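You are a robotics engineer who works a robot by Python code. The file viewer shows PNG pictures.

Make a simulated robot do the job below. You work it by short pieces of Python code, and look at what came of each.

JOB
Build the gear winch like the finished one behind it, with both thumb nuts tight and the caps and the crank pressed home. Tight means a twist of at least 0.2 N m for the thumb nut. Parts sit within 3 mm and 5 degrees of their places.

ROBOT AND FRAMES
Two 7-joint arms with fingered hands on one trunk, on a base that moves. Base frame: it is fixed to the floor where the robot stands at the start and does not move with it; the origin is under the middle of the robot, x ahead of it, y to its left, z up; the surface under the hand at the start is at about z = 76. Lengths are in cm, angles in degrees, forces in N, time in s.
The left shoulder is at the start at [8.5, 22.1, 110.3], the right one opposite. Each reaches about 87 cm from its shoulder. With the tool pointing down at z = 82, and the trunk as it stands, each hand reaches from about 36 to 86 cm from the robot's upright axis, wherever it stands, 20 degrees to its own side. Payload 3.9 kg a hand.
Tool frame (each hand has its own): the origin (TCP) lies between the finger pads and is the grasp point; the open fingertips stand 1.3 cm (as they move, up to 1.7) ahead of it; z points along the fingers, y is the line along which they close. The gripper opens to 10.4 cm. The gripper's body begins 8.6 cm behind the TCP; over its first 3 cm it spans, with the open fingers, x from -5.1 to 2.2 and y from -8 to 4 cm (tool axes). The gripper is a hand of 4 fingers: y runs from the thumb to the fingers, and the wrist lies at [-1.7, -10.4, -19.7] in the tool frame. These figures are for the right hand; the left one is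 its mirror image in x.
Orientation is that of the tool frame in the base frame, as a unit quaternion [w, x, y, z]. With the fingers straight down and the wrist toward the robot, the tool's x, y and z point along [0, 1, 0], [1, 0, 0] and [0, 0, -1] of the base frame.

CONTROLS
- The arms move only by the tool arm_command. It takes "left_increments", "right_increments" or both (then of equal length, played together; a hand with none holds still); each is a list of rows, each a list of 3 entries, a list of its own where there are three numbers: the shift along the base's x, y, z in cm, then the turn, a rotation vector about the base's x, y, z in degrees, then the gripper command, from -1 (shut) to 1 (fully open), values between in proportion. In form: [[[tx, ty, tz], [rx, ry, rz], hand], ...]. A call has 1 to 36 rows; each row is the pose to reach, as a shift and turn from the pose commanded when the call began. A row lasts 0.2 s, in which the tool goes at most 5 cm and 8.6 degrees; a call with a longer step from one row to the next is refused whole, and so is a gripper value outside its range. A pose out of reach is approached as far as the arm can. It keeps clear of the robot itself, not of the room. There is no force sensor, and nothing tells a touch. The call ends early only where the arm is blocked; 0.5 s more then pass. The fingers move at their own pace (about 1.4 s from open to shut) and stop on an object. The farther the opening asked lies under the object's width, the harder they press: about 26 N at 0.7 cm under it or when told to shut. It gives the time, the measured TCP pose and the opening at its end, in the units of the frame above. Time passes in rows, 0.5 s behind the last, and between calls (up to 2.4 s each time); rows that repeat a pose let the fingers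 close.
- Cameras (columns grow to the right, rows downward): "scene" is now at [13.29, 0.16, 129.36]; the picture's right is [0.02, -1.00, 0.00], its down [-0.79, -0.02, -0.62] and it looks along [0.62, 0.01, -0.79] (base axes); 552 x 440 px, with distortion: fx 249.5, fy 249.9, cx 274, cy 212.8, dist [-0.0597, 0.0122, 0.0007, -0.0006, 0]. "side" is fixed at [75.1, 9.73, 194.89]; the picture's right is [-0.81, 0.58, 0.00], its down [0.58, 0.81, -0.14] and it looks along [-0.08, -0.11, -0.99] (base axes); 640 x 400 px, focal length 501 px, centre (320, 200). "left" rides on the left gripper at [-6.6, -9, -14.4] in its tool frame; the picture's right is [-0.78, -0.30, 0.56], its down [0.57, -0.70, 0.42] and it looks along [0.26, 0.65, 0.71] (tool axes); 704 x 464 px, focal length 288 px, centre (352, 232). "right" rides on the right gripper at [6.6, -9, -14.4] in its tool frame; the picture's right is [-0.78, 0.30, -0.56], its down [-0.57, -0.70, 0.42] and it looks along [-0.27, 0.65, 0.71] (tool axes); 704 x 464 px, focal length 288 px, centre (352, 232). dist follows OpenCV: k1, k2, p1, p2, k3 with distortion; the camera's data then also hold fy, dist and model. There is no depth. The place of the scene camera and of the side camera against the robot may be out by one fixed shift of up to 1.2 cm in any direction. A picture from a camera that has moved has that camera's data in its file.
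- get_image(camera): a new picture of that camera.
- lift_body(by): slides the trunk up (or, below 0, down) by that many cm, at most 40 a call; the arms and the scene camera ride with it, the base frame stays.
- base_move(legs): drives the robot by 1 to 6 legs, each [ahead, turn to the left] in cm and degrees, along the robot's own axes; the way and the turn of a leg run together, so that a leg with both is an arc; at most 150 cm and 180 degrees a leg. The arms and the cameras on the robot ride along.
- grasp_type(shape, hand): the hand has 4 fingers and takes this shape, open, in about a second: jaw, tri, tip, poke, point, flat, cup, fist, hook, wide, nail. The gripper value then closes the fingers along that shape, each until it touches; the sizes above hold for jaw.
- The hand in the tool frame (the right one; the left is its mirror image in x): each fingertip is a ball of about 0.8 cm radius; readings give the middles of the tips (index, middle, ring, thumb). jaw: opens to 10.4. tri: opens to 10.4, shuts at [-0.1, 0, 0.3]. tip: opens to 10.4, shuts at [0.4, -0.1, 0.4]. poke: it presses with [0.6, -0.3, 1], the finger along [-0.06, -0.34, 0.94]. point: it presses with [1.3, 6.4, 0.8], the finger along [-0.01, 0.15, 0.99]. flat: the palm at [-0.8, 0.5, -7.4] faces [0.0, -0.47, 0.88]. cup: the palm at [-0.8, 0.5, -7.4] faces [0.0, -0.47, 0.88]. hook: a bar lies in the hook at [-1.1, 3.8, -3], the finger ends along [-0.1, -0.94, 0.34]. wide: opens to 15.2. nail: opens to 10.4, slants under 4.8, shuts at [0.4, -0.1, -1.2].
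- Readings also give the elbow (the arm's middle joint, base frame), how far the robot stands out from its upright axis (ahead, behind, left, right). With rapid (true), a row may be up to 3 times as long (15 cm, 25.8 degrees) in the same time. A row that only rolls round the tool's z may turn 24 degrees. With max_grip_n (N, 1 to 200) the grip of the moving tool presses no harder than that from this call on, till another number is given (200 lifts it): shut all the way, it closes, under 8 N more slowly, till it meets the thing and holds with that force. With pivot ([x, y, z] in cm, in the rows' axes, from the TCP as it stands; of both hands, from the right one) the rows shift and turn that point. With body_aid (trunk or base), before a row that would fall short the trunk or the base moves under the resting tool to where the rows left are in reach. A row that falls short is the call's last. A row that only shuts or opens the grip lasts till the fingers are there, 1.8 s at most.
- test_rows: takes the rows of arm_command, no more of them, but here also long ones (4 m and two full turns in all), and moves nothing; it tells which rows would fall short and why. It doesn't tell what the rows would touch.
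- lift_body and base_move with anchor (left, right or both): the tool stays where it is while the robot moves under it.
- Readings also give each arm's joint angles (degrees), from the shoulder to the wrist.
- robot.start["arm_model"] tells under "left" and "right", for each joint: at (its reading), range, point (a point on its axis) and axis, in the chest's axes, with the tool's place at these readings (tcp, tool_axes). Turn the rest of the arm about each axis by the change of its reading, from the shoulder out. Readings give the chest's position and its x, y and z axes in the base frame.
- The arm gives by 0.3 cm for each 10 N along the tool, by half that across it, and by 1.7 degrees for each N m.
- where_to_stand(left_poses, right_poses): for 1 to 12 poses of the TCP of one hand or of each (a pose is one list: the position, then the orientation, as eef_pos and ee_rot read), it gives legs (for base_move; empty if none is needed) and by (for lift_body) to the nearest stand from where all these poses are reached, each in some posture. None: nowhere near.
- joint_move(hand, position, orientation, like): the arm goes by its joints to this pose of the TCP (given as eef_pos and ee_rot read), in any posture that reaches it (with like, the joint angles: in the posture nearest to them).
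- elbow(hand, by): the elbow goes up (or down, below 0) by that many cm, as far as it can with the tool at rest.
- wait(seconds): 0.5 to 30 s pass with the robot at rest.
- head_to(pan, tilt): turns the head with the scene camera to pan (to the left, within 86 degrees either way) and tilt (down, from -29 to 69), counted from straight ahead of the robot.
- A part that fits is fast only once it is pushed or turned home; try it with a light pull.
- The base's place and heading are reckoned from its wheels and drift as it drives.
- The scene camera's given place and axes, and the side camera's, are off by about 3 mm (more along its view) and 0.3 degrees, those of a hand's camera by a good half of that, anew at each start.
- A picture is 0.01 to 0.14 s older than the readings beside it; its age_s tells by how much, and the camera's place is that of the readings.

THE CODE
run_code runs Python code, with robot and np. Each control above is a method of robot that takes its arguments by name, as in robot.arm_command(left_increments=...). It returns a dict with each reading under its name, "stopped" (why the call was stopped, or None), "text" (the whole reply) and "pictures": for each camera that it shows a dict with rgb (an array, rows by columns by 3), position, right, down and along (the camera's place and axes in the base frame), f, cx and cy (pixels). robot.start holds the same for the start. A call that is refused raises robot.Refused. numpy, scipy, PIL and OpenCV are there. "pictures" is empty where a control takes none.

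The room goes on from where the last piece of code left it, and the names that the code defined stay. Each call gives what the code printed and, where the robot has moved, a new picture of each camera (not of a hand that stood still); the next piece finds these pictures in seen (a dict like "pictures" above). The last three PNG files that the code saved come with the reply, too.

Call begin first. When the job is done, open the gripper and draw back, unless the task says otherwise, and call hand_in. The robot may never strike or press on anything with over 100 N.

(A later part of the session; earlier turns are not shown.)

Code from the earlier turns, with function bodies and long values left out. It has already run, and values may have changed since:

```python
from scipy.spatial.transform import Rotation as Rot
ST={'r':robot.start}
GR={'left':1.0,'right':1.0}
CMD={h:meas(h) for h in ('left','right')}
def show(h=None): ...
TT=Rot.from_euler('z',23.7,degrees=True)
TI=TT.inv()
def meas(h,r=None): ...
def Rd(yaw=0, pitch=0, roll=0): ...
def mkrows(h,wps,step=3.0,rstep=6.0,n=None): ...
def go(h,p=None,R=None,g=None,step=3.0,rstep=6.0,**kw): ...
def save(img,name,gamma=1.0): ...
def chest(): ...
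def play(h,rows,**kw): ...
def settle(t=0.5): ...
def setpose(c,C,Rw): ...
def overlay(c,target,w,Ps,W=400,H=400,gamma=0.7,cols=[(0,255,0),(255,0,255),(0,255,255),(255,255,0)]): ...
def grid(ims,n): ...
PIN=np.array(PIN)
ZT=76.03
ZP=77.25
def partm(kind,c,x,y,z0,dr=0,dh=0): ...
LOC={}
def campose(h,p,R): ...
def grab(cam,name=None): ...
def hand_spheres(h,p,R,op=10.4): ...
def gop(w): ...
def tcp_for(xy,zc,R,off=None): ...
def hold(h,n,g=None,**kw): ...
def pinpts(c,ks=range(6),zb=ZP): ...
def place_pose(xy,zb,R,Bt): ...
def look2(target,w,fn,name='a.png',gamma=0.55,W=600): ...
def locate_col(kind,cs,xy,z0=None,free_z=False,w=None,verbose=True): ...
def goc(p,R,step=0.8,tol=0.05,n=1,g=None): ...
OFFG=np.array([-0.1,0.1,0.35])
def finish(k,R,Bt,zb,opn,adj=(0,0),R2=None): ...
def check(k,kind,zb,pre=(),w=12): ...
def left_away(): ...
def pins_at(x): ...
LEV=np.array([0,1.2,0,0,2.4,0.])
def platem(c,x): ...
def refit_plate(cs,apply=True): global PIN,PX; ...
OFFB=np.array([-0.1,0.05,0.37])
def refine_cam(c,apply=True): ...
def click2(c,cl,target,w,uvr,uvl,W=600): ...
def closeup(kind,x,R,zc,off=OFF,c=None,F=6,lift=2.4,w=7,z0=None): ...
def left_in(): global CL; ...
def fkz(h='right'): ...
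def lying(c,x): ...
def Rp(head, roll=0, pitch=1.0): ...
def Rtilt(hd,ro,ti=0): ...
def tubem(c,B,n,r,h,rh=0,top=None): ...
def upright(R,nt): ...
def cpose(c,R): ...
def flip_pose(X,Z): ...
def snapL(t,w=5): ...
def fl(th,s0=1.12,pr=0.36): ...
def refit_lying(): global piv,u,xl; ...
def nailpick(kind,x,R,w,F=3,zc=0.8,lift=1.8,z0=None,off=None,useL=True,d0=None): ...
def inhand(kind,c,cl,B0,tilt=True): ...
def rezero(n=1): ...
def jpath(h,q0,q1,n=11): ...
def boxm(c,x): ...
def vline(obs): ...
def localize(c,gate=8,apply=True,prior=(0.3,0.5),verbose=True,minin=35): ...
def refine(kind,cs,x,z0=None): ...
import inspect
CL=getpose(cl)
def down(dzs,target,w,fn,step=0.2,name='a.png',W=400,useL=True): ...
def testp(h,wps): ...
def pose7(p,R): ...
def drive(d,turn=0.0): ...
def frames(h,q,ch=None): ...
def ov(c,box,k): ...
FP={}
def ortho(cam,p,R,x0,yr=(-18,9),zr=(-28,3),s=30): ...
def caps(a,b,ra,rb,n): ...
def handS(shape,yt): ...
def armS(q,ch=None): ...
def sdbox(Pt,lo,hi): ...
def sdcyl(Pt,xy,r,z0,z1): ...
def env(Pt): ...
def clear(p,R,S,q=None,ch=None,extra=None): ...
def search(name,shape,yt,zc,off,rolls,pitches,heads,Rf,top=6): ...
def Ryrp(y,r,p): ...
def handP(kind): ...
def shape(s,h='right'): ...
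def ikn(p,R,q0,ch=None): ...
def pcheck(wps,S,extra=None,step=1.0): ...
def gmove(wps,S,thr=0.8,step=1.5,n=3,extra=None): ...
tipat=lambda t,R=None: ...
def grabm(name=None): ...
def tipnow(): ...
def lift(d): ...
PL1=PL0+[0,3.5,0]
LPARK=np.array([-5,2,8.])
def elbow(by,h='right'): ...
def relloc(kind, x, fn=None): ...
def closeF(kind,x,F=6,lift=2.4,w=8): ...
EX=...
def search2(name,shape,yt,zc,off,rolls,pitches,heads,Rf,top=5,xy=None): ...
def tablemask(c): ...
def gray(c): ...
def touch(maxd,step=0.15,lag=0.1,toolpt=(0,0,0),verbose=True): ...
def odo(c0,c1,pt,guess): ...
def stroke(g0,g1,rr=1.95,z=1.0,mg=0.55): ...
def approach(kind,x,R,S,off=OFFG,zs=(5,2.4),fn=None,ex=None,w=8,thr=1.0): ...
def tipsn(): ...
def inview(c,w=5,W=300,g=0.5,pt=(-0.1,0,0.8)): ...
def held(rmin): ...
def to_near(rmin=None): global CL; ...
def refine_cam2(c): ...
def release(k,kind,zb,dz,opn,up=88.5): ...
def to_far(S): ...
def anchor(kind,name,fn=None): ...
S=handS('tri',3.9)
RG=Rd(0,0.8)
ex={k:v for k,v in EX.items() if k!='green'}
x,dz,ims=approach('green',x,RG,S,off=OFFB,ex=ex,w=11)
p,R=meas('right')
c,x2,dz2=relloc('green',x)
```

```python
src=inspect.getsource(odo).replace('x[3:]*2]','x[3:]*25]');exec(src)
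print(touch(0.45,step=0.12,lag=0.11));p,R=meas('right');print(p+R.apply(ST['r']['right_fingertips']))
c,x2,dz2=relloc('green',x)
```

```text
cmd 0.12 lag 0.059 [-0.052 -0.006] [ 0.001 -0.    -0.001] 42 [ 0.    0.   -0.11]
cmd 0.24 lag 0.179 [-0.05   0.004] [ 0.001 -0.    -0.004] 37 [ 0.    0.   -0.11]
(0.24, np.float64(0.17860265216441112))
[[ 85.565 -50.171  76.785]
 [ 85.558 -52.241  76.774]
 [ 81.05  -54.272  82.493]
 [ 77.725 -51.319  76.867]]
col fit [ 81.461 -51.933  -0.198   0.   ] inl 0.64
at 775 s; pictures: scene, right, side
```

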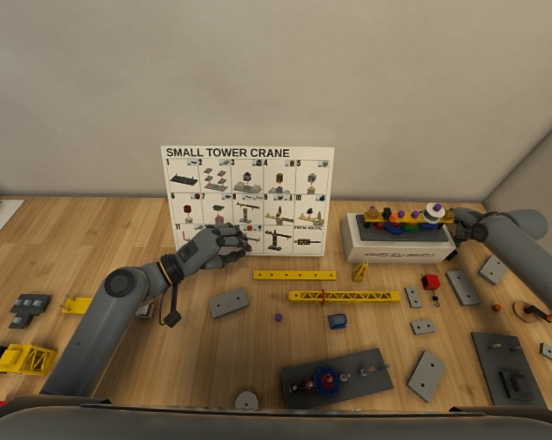

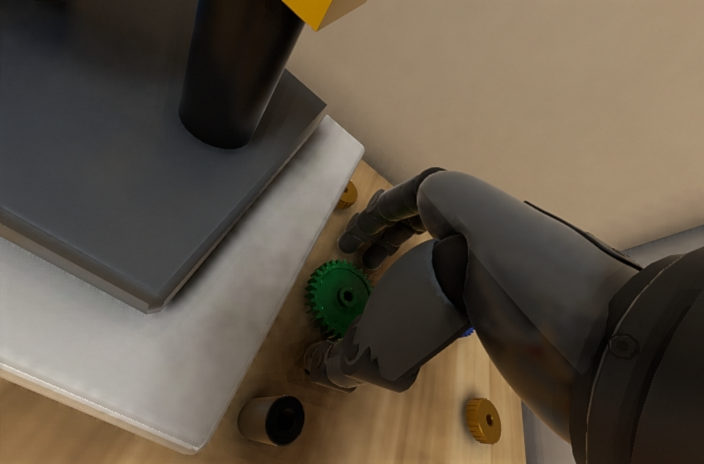

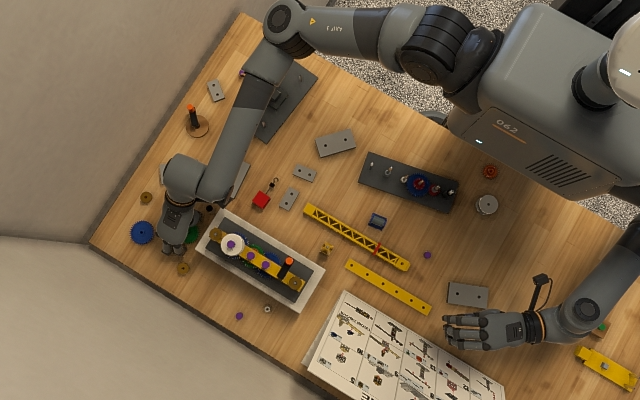

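```python
go('right',CMD['right'][0]+[0,0,0.12])
closeF('green',x2,lift=1.4,w=10)
def creep(n=2,w=8):
    ims=[inview(grab('right'),w,400)]
    for i in range(n):
        p,R=CMD['right'];p=p.copy();play('right',[(p+[0,0,0.8],R,GR['right']),(p,R,GR['right'])]*2);settle(3);tipsn();ims.append(inview(grab('right'),w,400))
    save(grid(ims,n+1),'b.png')
creep()
```

```text
3.73 [[0.97, 2.04, 0.37], [-1.11, 2.1, 0.42], [-2.95, -0.64, -6.3], [-0.05, -3.62, 0.31]] (array([-0.149, -0.68 ]), np.float64(2.9414867048134847))
3.63 [[0.97, 2.04, 0.37], [-1.11, 2.1, 0.42], [-2.97, -0.58, -6.19], [-0.03, -3.62, 0.29]] (array([-0.149, -0.681]), np.float64(2.9418463844088123))
3.69 [[0.97, 2.04, 0.37], [-1.07, 2.28, 0.43], [0.0, -3.62, 0.19]] [-0.38  -0.642] r 3.002
3.67 [[0.97, 2.04, 0.37], [-1.11, 2.09, 0.39], [-0.01, -3.62, 0.29]] [-0.136 -0.683] r 2.939
at 788 s; pictures: scene, right, side, a.png, b.png
```

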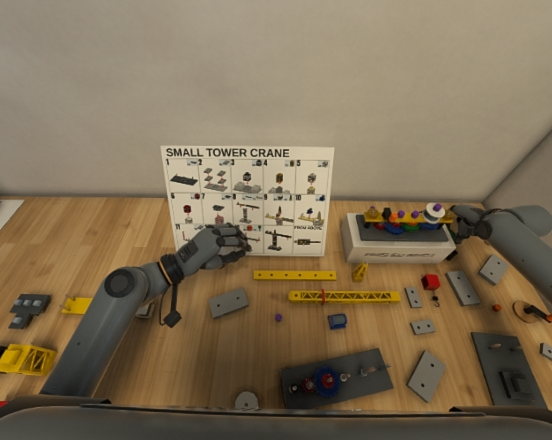

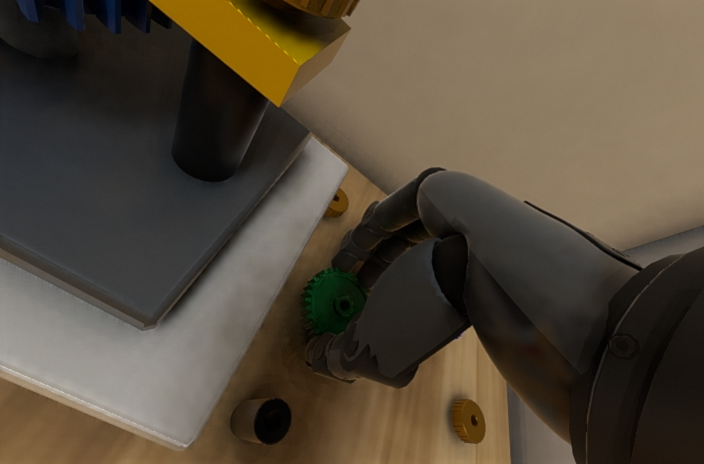

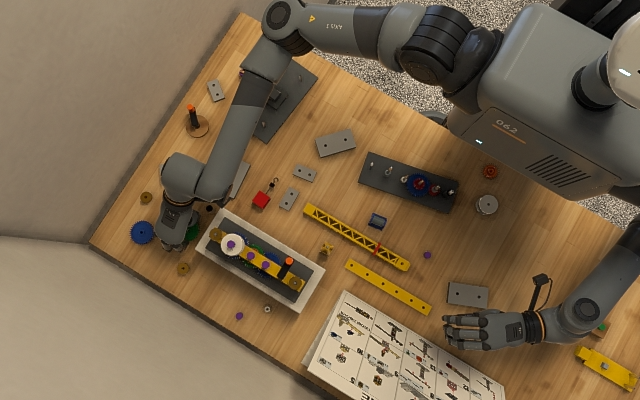

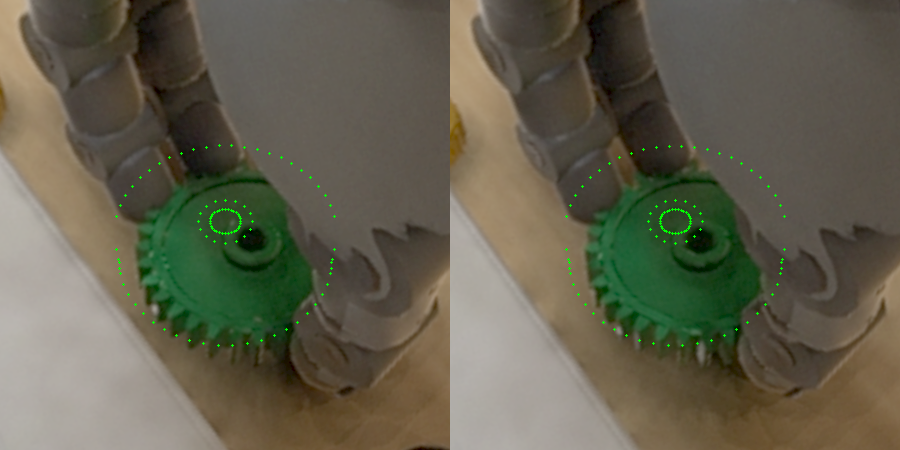

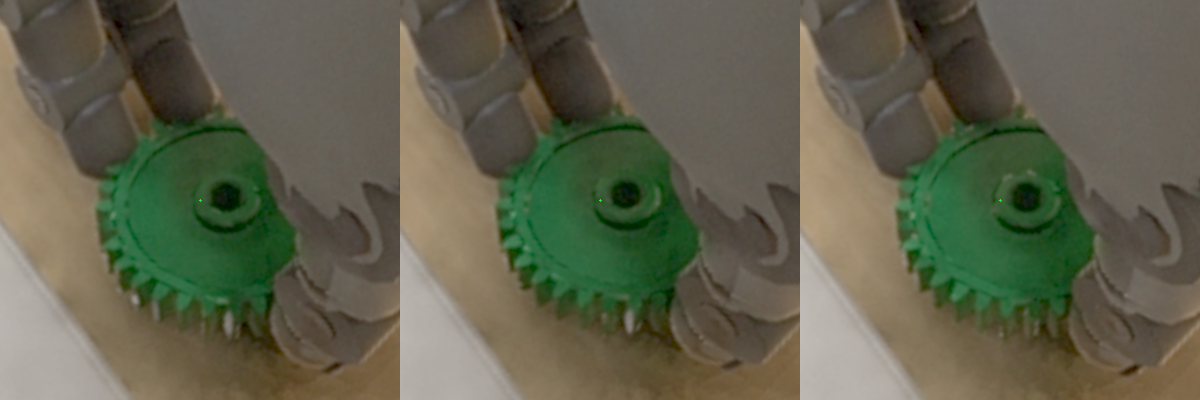

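```python
def to_pin(k,kind,R,Bt,rmin=None,hov=0.7,w=8,chk=None):
    x=PIN[k];chk=chk or (lambda:held(rmin))
    go('right',[48,-28,91.5],Rot.from_euler('z',-12,degrees=True)*R,step=1.5);chk();go('right',[46,-17,89.8],R,step=1.5);chk();rezero();show('right')
    p=place_pose(x,x[2]+hov,R,Bt);go('right',np.r_[p[:2],89.8],R,step=1);go('right',p+[0,0,1.2],R,step=1);goc(p,R,step=0.6);chk()
    tg=x+[0,0,1.2]
    return look2(tg,w,lambda cc:[partm(kind,cc,*x[:2],x[2]+hov)[0],pinpts(cc)],W=700,gamma=0.5)
Sh=handS('tri',3.3);p=CMD['right'][0]
gmove([([p[0],p[1]-1.5,83],RG)],Sh,thr=1.0,step=1,n=12);held(2.6)
gmove([([81,-54.5,88.5],RG)],Sh,thr=1.0,step=1.2,n=12);held(2.6)
cl=to_near(2.6)
RG=Rd(42,0.8);Bt=np.array([-0.14,-0.68,1.3]);x=PIN[3]
c,cl=to_pin(3,'green',RG,Bt,2.6)
```

```text
min clear 3.21 now (np.float64(4.244848904035336), 'box', np.int64(15))
r 2.94 min clear 5.05 now (np.float64(5.989188394264179), 'box', np.int64(21))
r 2.87 drive None [-0.54, -0.24, 23.6] [ -0.809   0.148 119.38 ] []
left pos [40.917  7.976 90.03 ] dev [-0.213  0.234  0.174] drot [ 0.048 -0.745  0.039] open 0.56 elbow [-17.71, 29.83, 95.25] j [-26.2, 27.1, -8.1, 133.9, 94.4, -38.5, -59.4]
right pos [ 53.983 -53.489  88.47 ] dev [ 0.436  0.54  -0.03 ] drot [ 0.237 -0.209  0.666] open 3.6 elbow [28.24, -42.6, 111.68] j [-2.3, 75.0, -5.3, 95.8, 69.8, -46.4, 7.6]
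r 2.91 lift None [ -0.361   0.049 125.46 ]
r 2.94 loc left inl 26 / 48 tcp dev [-0.122 -0.512  0.26 ] rot [-0.051 -0.35  -0.401]
loc left inl 26 / 40 tcp dev [-0.121 -0.511  0.257] rot [ 0.002 -0.     0.   ]
refine [-0.041  0.034 -0.043  0.068]
[ 0.103 -0.341 -0.   ]
r 2.99 r 2.99 loc right inl 170 / 199 tcp dev [-0.291 -0.631 -0.042] rot [-0.078 -0.03  -0.636]
right pos [ 46.574 -16.305  89.64 ] dev [0.291 0.631 0.042] drot [0.078 0.03  0.636] open 3.67 elbow [29.4, -37.36, 109.57] j [6.7, 58.9, -33.5, 128.5, 44.2, -54.1, 10.6]
loc right inl 179 / 217 tcp dev [ 0.096 -0.219  0.139] rot [0.043 0.18  0.242]
loc right inl 194 / 236 tcp dev [ 0.129 -0.149  0.118] rot [-0.012  0.094  0.24 ]
r 2.99 loc right inl 187 / 224 tcp dev [ 0.122 -0.151  0.118] rot [-0.007  0.098  0.242]
at 806 s; pictures: scene, right, left, side, a.png
```

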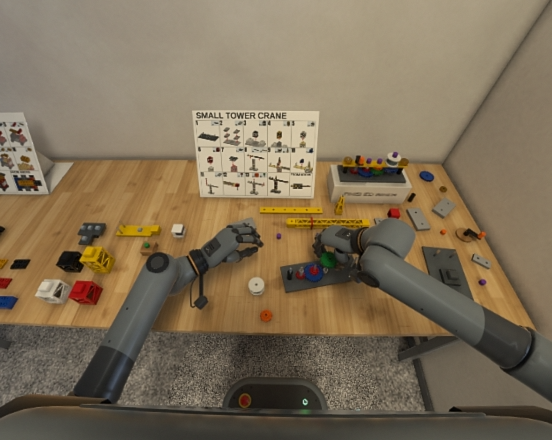

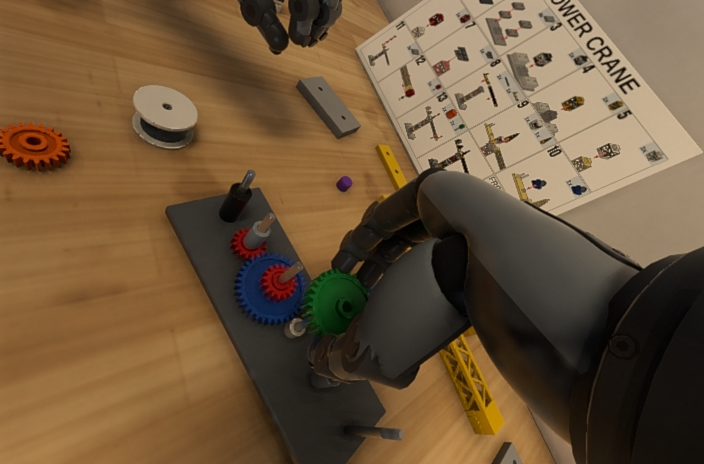

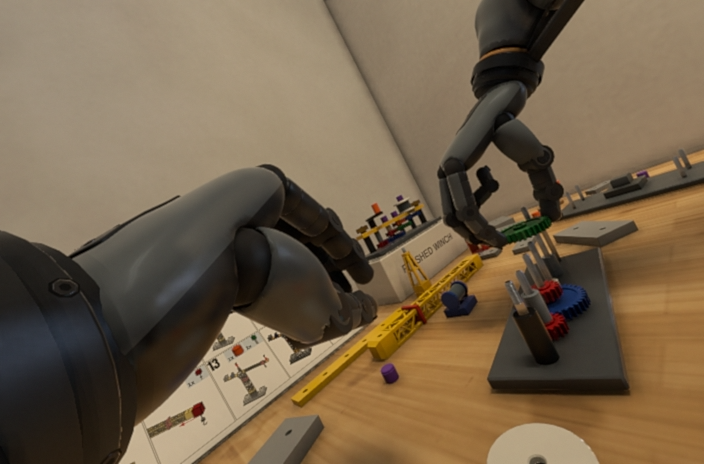

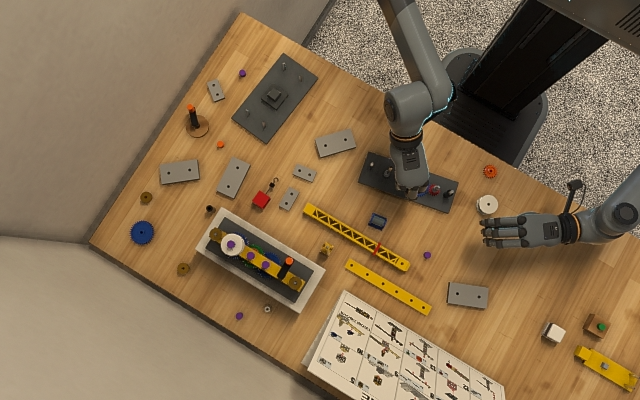

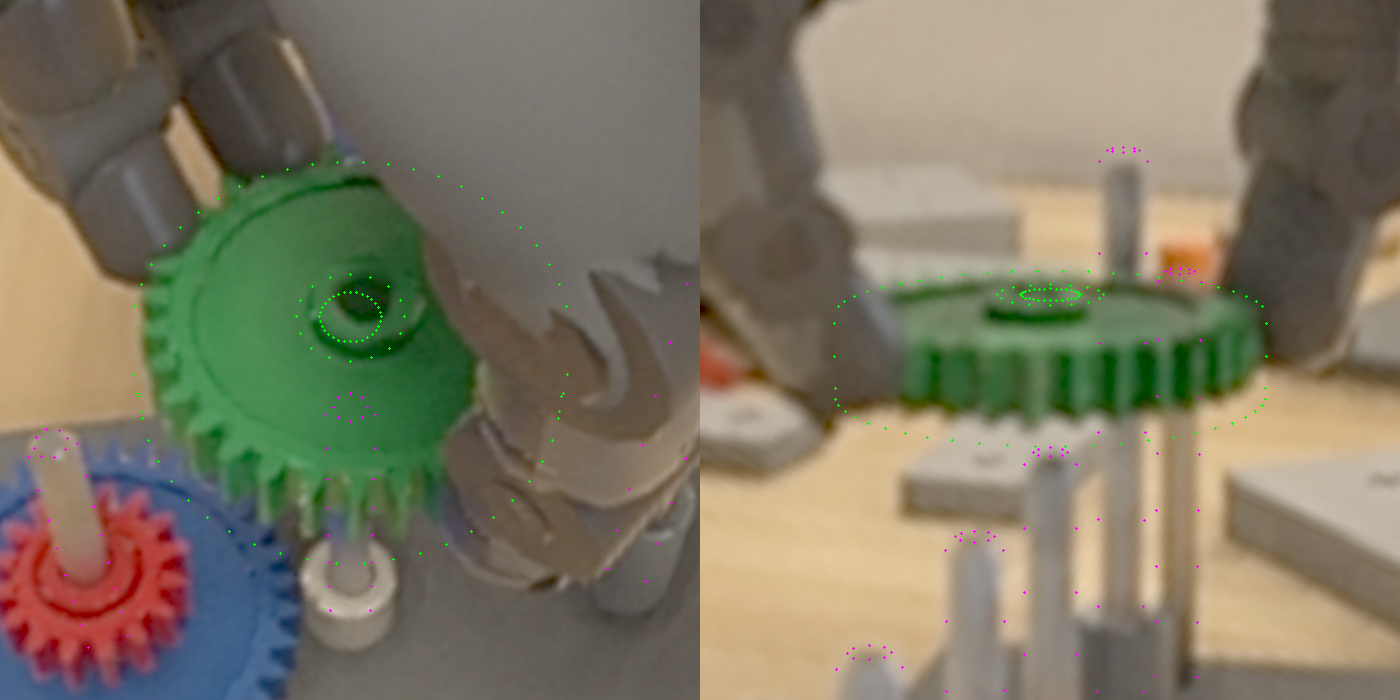

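```python
tg=x+[0,0,1.2];p=click2(c,cl,tg,8,(365,298),(1037,286),W=700);d=x[:2]-p[:2];print(d)
go('right',CMD['right'][0]+np.r_[d,-(p[2]-1.2-x[2]-0.3)],step=0.3)
tg=x+[0,0,1.0];c,cl=look2(tg,4,lambda cc:[partm('green',cc,*x[:2],x[2]+0.3)[0],pinpts(cc)],W=600,gamma=0.5)
```

```text
pt [ 45.164 -14.723  84.648] res [array([-0. , -0.1]), array([0.1, 0.1])]
[-0.229  0.155]
loc right inl 170 / 204 tcp dev [ 0.15  -0.166  0.093] rot [0.006 0.133 0.215]
at 807 s; pictures: scene, right, side, a.png
```

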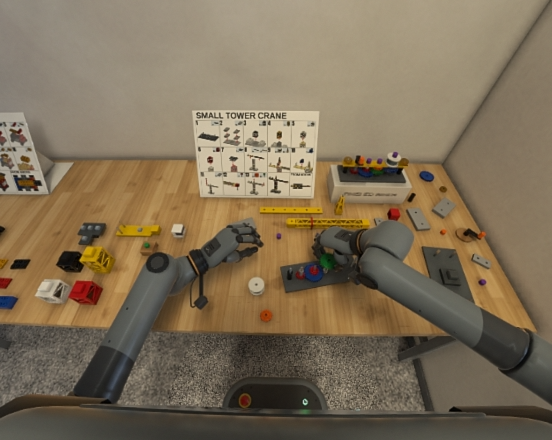

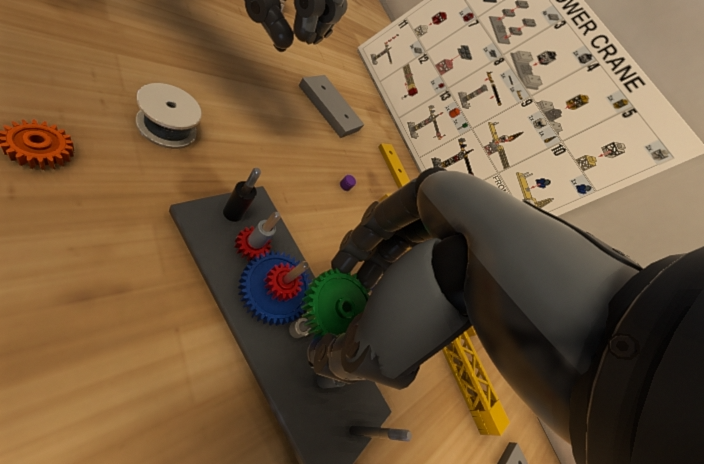

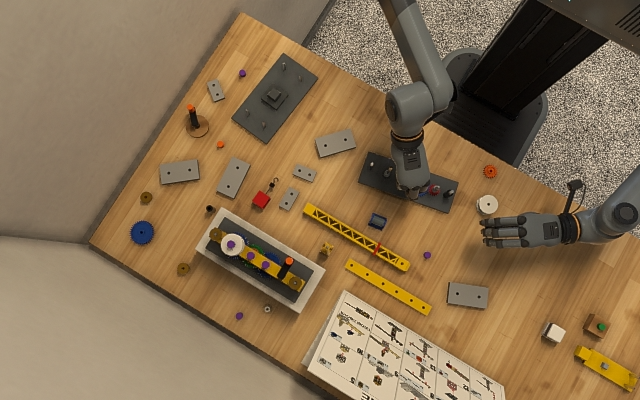

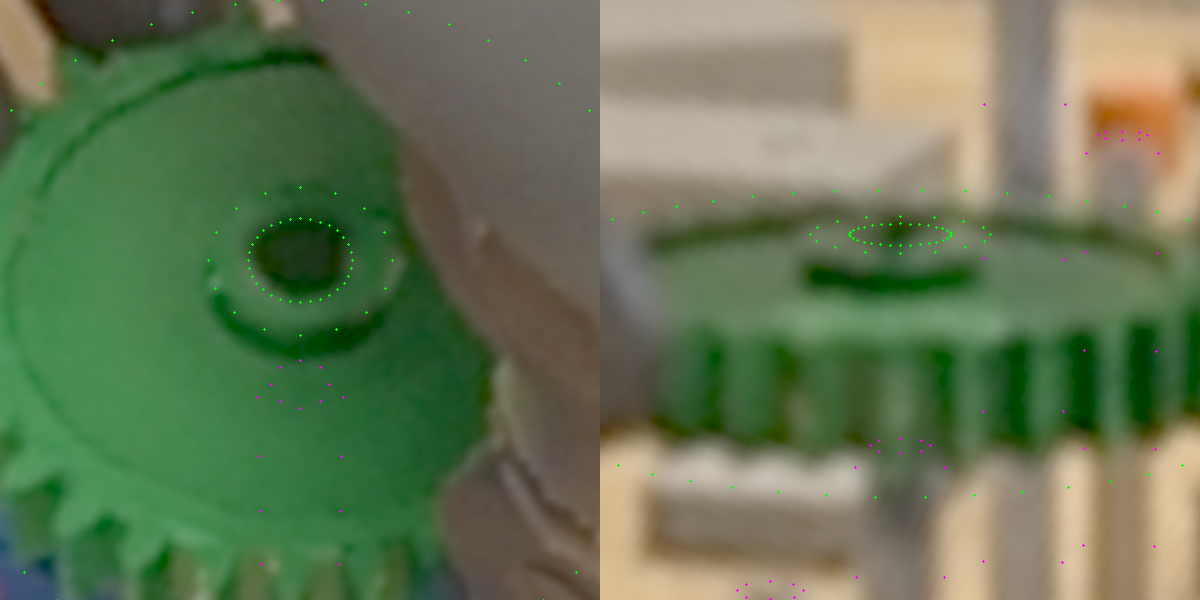

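```python
down([0.3,0.6,1.0],x+[0,0,0.5],7,lambda cc,dz:[partm('green',cc,*x[:2],x[2]+0.3-dz)[0],pinpts(cc)])
```

```text
0.3 3.67 [[0.86, 2.0, 0.39], [-1.11, 2.31, 0.44], [-3.03, -0.63, -6.18], [-0.17, -3.6, 0.34]] [0.372 0.46  0.163]
loc right inl 184 / 226 tcp dev [ 0.065 -0.181  0.154] rot [0.014 0.149 0.205]
0.6 3.67 [[0.86, 2.0, 0.39], [-1.11, 2.31, 0.44], [-3.03, -0.63, -6.18], [-0.17, -3.6, 0.34]] [0.411 0.399 0.003]
loc right inl 184 / 223 tcp dev [ 0.095 -0.174  0.072] rot [0.036 0.142 0.214]
1.0 3.67 [[0.86, 2.0, 0.39], [-1.11, 2.31, 0.44], [-3.03, -0.63, -6.18], [-0.17, -3.6, 0.34]] [0.36  0.433 0.023]
loc right inl 179 / 219 tcp dev [ 0.143 -0.168  0.024] rot [0.016 0.119 0.24 ]
at 809 s; pictures: scene, right, side, a.png
```

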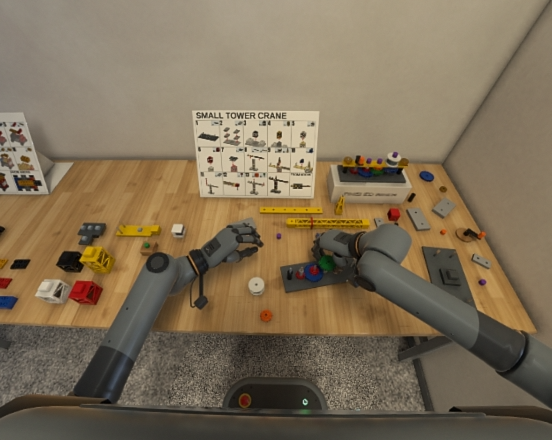

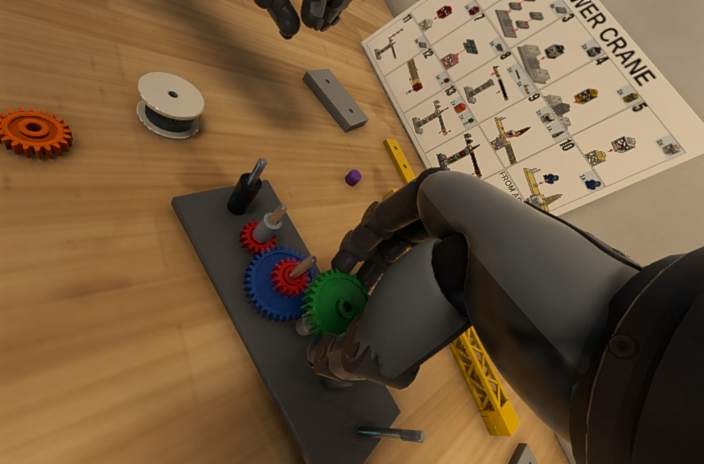

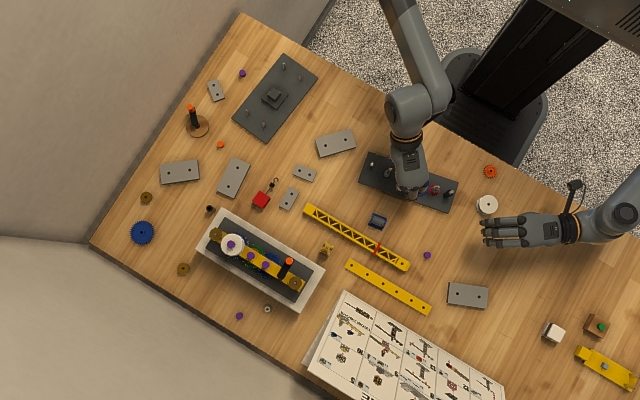

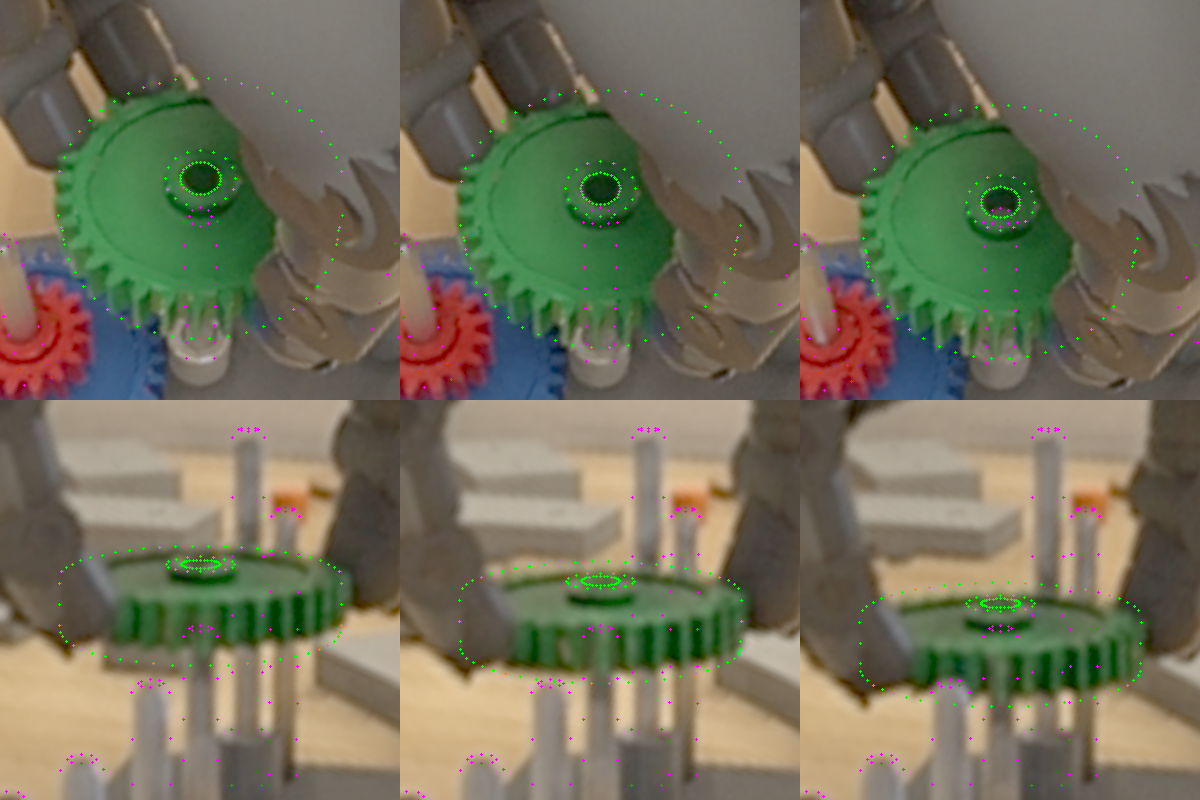

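```python
release(3,'green',ZP+1.2,2.3,5.2,up=89.5);LEV[3]=2.4
```

```text
loc right inl 175 / 221 tcp dev [ 0.107 -0.088  0.085] rot [0.009 0.167 0.237]
loc right inl 207 / 288 tcp dev [-0.012 -0.058  0.055] rot [ 0.14  -0.005  0.31 ]
at 816 s; pictures: scene, right, side, a.png
```

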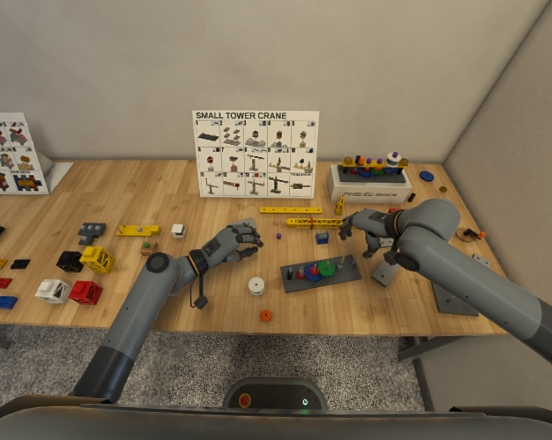

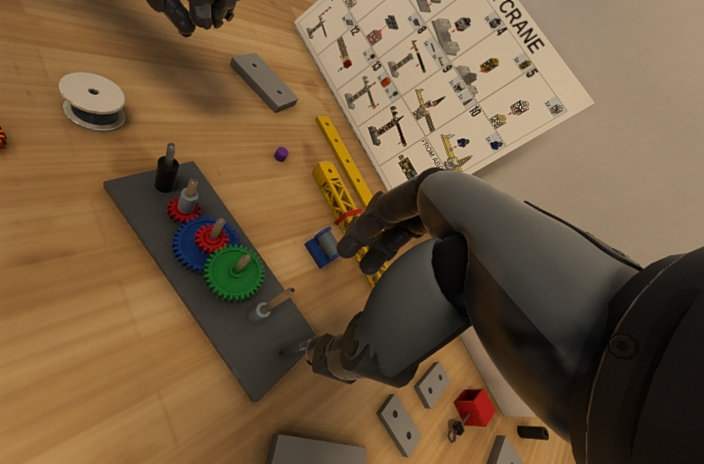

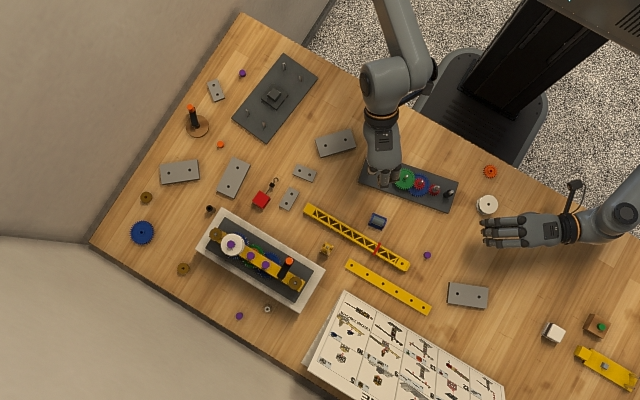

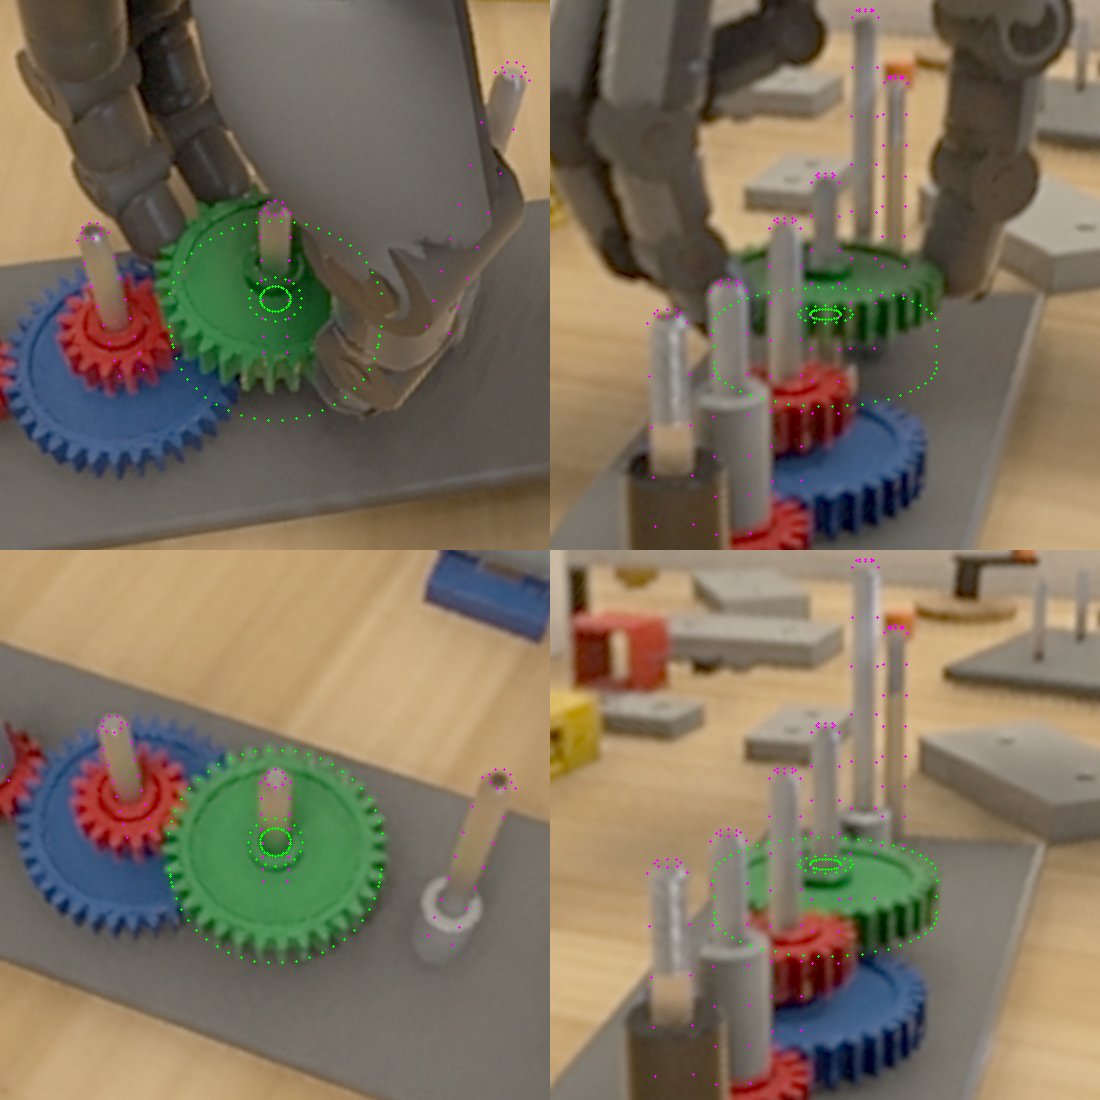

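```python
x=LOC['orange gear'];show()
for yaw in(35,45,55):
    R=Rd(yaw,1.2);print(yaw,testp('right',[([39,-8,89.5],R),(tcp_for(x,ZT+8,R,OFFG),R),(tcp_for(x,ZT+1,R,OFFG),R)]))
Pl,rl=hand_spheres('left',*CMD['left'],op=0.5)
for yaw in(35,45,55):
    R=Rd(yaw,1.2);S=handS('tri',2.9)
    print([round(float((np.linalg.norm((tcp_for(x,ZT+z,R,OFFG)+R.apply(S[:,:3]))[:,None]-Pl[None],axis=2)-S[:,3:]-rl[None]).min()),1) for z in(1,5,10,13)])
```

```text
left pos [46.976  5.808 88.   ] dev [-0.089  0.558  0.145] drot [ 0.024 -0.534  0.11 ] open 0.56 elbow [-11.07, 29.48, 98.05] j [-14.1, 19.7, -11.8, 112.5, 98.7, -40.4, -72.2]
right pos [ 46.764 -20.004  90.18 ] dev [0.329 0.564 0.18 ] drot [0.161 0.016 0.92 ] open 5.22 elbow [27.86, -38.98, 110.94] j [2.2, 61.9, -28.4, 129.2, 43.9, -53.5, 14.5]
35 every row is in reach
45 every row is in reach
55 every row is in reach
[8.6, 7.5, 6.9, 7.2]
[8.1, 7.3, 6.6, 7.0]
[7.7, 7.1, 6.5, 6.6]
at 816 s; pictures: scene, side
```

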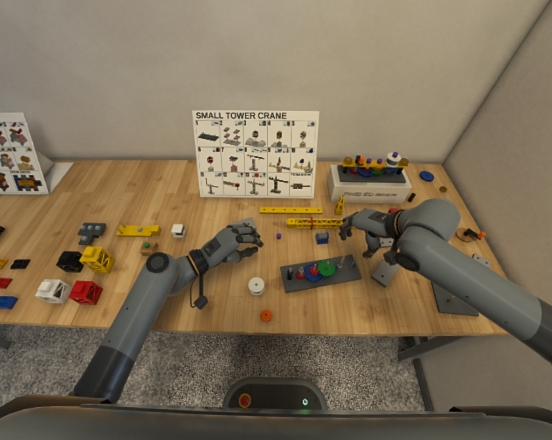

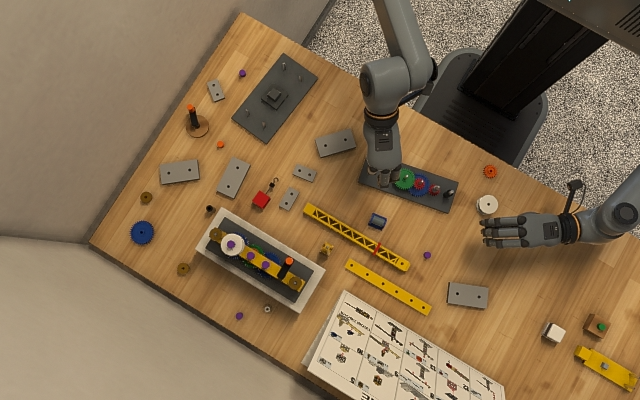

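```python
def retune():
    global TT,TI
    c=grab('right');o=localize(c)
    if o is None: return
    d=(meas('right')[1]*o[1].inv()).as_rotvec()[2];TT=Rot.from_rotvec([0,0,d])*TT;TI=TT.inv();print('heading',np.degrees(TT.as_rotvec()[2]))
retune()
RG=Rd(42,1.2);S=handS('tri',2.9)
play('right',mkrows('right',[([39,-8,89.5],RG,gop(4.1)),(tcp_for(x,ZT+7,RG,OFFG),RG)],step=2.5));settle()
c=grab('right');localize(c);x=locate_col('orange',[c],x)[:2]
go('right',tcp_for(x,ZT+2.6,RG,OFFG),RG,step=1.5);c=grab('right');o=localize(c);x=locate_col('orange',[c],x)[:2];d=o[0]-CMD['right'][0]
go('right',tcp_for(x,ZT+1.3,RG,OFFG)-d,RG,step=0.5);show('right')
print(touch(0.75,step=0.12));c2=grab('right');o=localize(c2);print(o[0]+o[1].apply(ST['r']['right_fingertips']))
save(grid([overlay(cc,np.r_[x,ZT+1],9,[partm('orange',cc,*x,ZT)[0]],450,450,0.55) for cc in(c,c2)],2),'a.png')
```

```text
loc right inl 213 / 289 tcp dev [-0.014 -0.063  0.054] rot [ 0.149 -0.006  0.315]
heading 24.305212479305034
loc right inl 47 / 60 tcp dev [-0.054 -0.271  0.314] rot [ 0.371 -0.019  0.298]
col fit [32.555  2.267  0.066  0.   ] inl 0.9
loc right inl 53 / 69 tcp dev [-0.093 -0.239  0.457] rot [ 0.293 -0.028  0.245]
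col fit [32.575  2.244  0.117  0.   ] inl 0.85
right pos [32.685  2.619 77.34 ] dev [0.163 0.134 0.119] drot [ 0.423 -0.149  0.268] open 4.08 elbow [19.61, -29.18, 99.08] j [-2.6, 30.3, -64.5, 116.4, -7.9, -52.9, 30.2]
cmd 0.12 lag 0.088 [-0.017  0.014] [-0.007  0.005  0.009] 46 [0. 0. 0.]
cmd 0.24 lag 0.177 [-0.022  0.028] [-0.048  0.006  0.005] 44 [0. 0. 0.]
(0.24, np.float64(0.17716212332835068))
loc right inl 47 / 62 tcp dev [0.107 0.006 0.441] rot [ 0.295 -0.07   0.107]
[[34.108  5.028 77.145]
 [35.47   3.671 77.082]
 [34.016 -0.308 82.823]
 [30.417  0.493 76.986]]
at 822 s; pictures: scene, right, side, a.png
```

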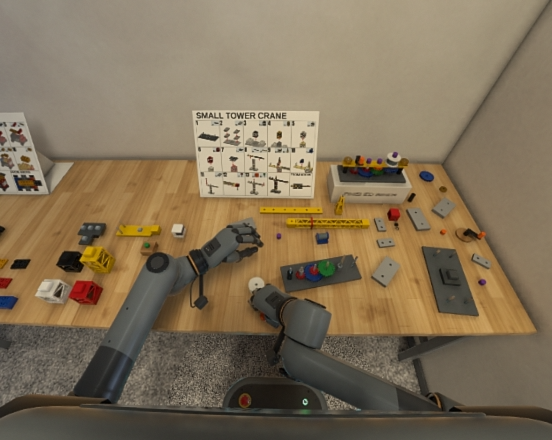

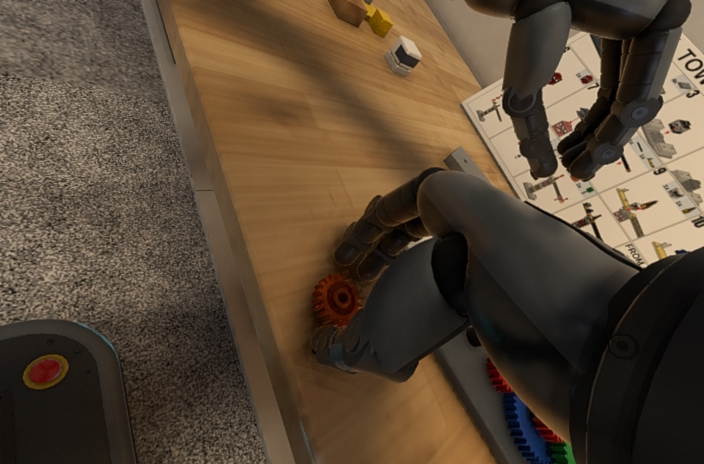

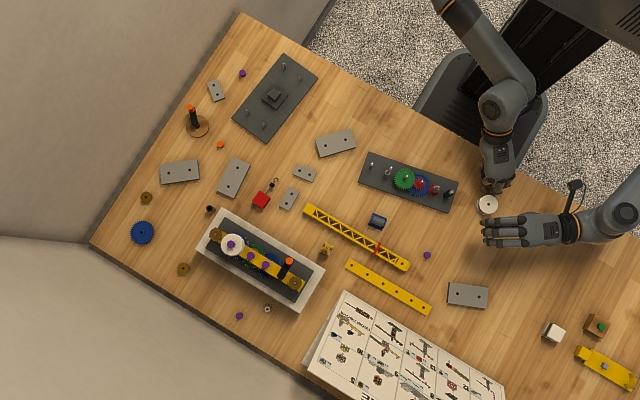

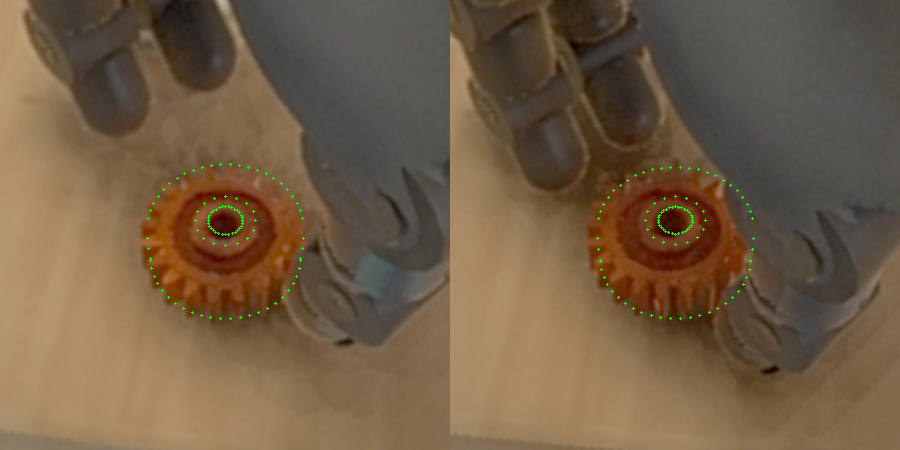

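```python
RG=Rd(42,0.4);go('right',CMD['right'][0]+[0,0,0.12],RG)
closeF('orange',x,lift=1.4,w=9);creep()
```

```text
1.76 [[0.8, 1.5, 0.44], [-1.03, 1.37, 0.33], [-2.97, -0.59, -6.13], [-0.11, -2.37, 0.26]] (array([ 0.012, -0.357]), np.float64(2.016945926448971))
1.7 [[0.8, 1.5, 0.44], [-1.03, 1.37, 0.33], [-3.05, -0.48, -6.38], [0.02, -2.34, 0.29]] (array([ 0.011, -0.339]), np.float64(2.001063211276552))
1.55 [[0.84, 1.5, 0.53], [-1.03, 1.37, 0.33], [0.02, -2.34, 0.29]] [ 0.028 -0.334] r 2.006
1.55 [[0.84, 1.5, 0.53], [-1.03, 1.37, 0.33], [0.02, -2.34, 0.29]] [ 0.028 -0.334] r 2.006
at 835 s; pictures: scene, right, side, a.png, b.png
```

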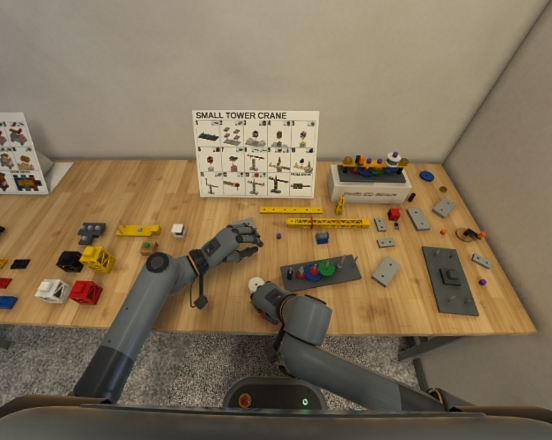

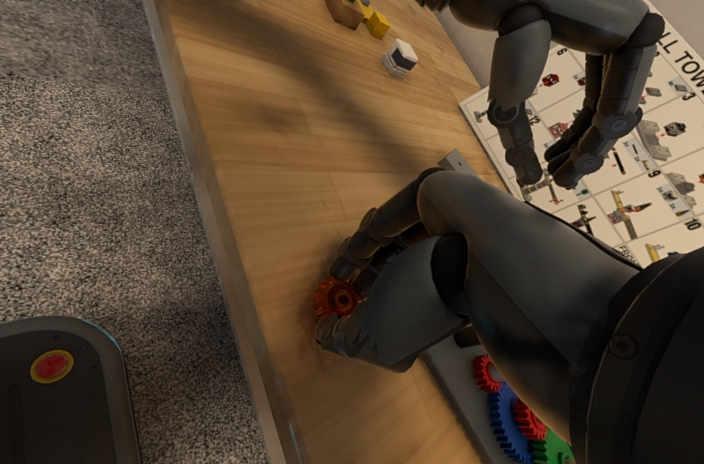

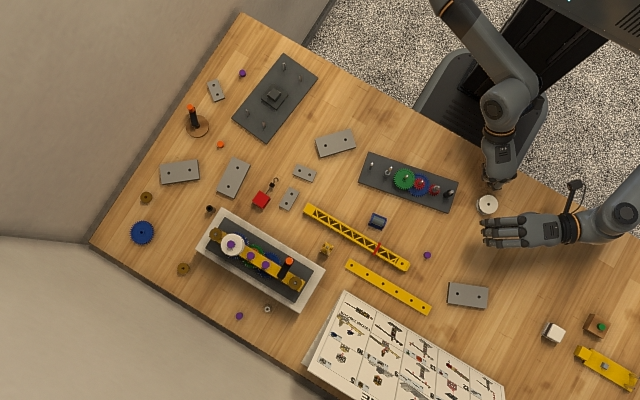

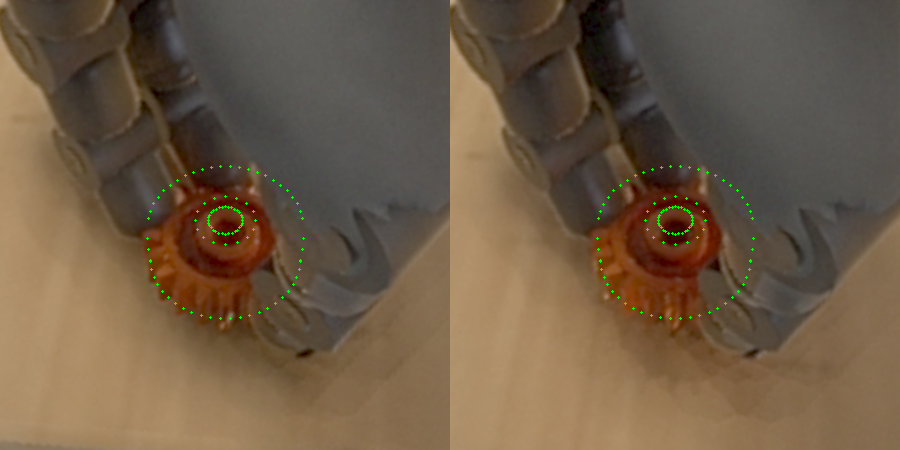

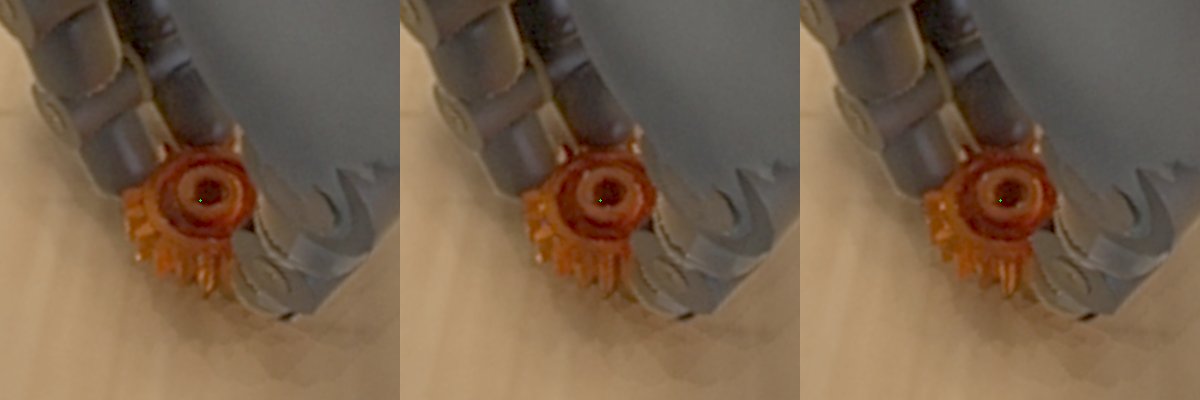

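```python
RG=Rd(45,0.6);Bt=np.array([-0.05,-0.25,1.35]);x=PIN[3]
play('right',mkrows('right',[([34,1,83],RG),([38,-7,89.5],RG),([45,-15,89.8],RG)],step=1.3));held(1.7);rezero()
p=place_pose(x,x[2]+0.7,RG,Bt);go('right',np.r_[p[:2],89.8],RG,step=1);go('right',p+[0,0,1.2],RG,step=1);goc(p,RG,step=0.6);held(1.7)
tg=x+[0,0,1.2];c,cl=look2(tg,6,lambda cc:[partm('orange',cc,*x[:2],x[2]+0.7)[0],pinpts(cc)],W=700,gamma=0.5)
```

```text
r 2.01 loc right inl 148 / 180 tcp dev [-0.088 -0.125  0.028] rot [-0.095  0.037 -0.105]
loc right inl 187 / 236 tcp dev [-0.057  0.01   0.153] rot [-0.226  0.037 -0.223]
loc right inl 177 / 211 tcp dev [0.026 0.025 0.169] rot [-0.21   0.034 -0.186]
r 1.94 loc right inl 178 / 214 tcp dev [0.034 0.025 0.186] rot [-0.226  0.057 -0.187]
at 844 s; pictures: scene, right, side, a.png
```

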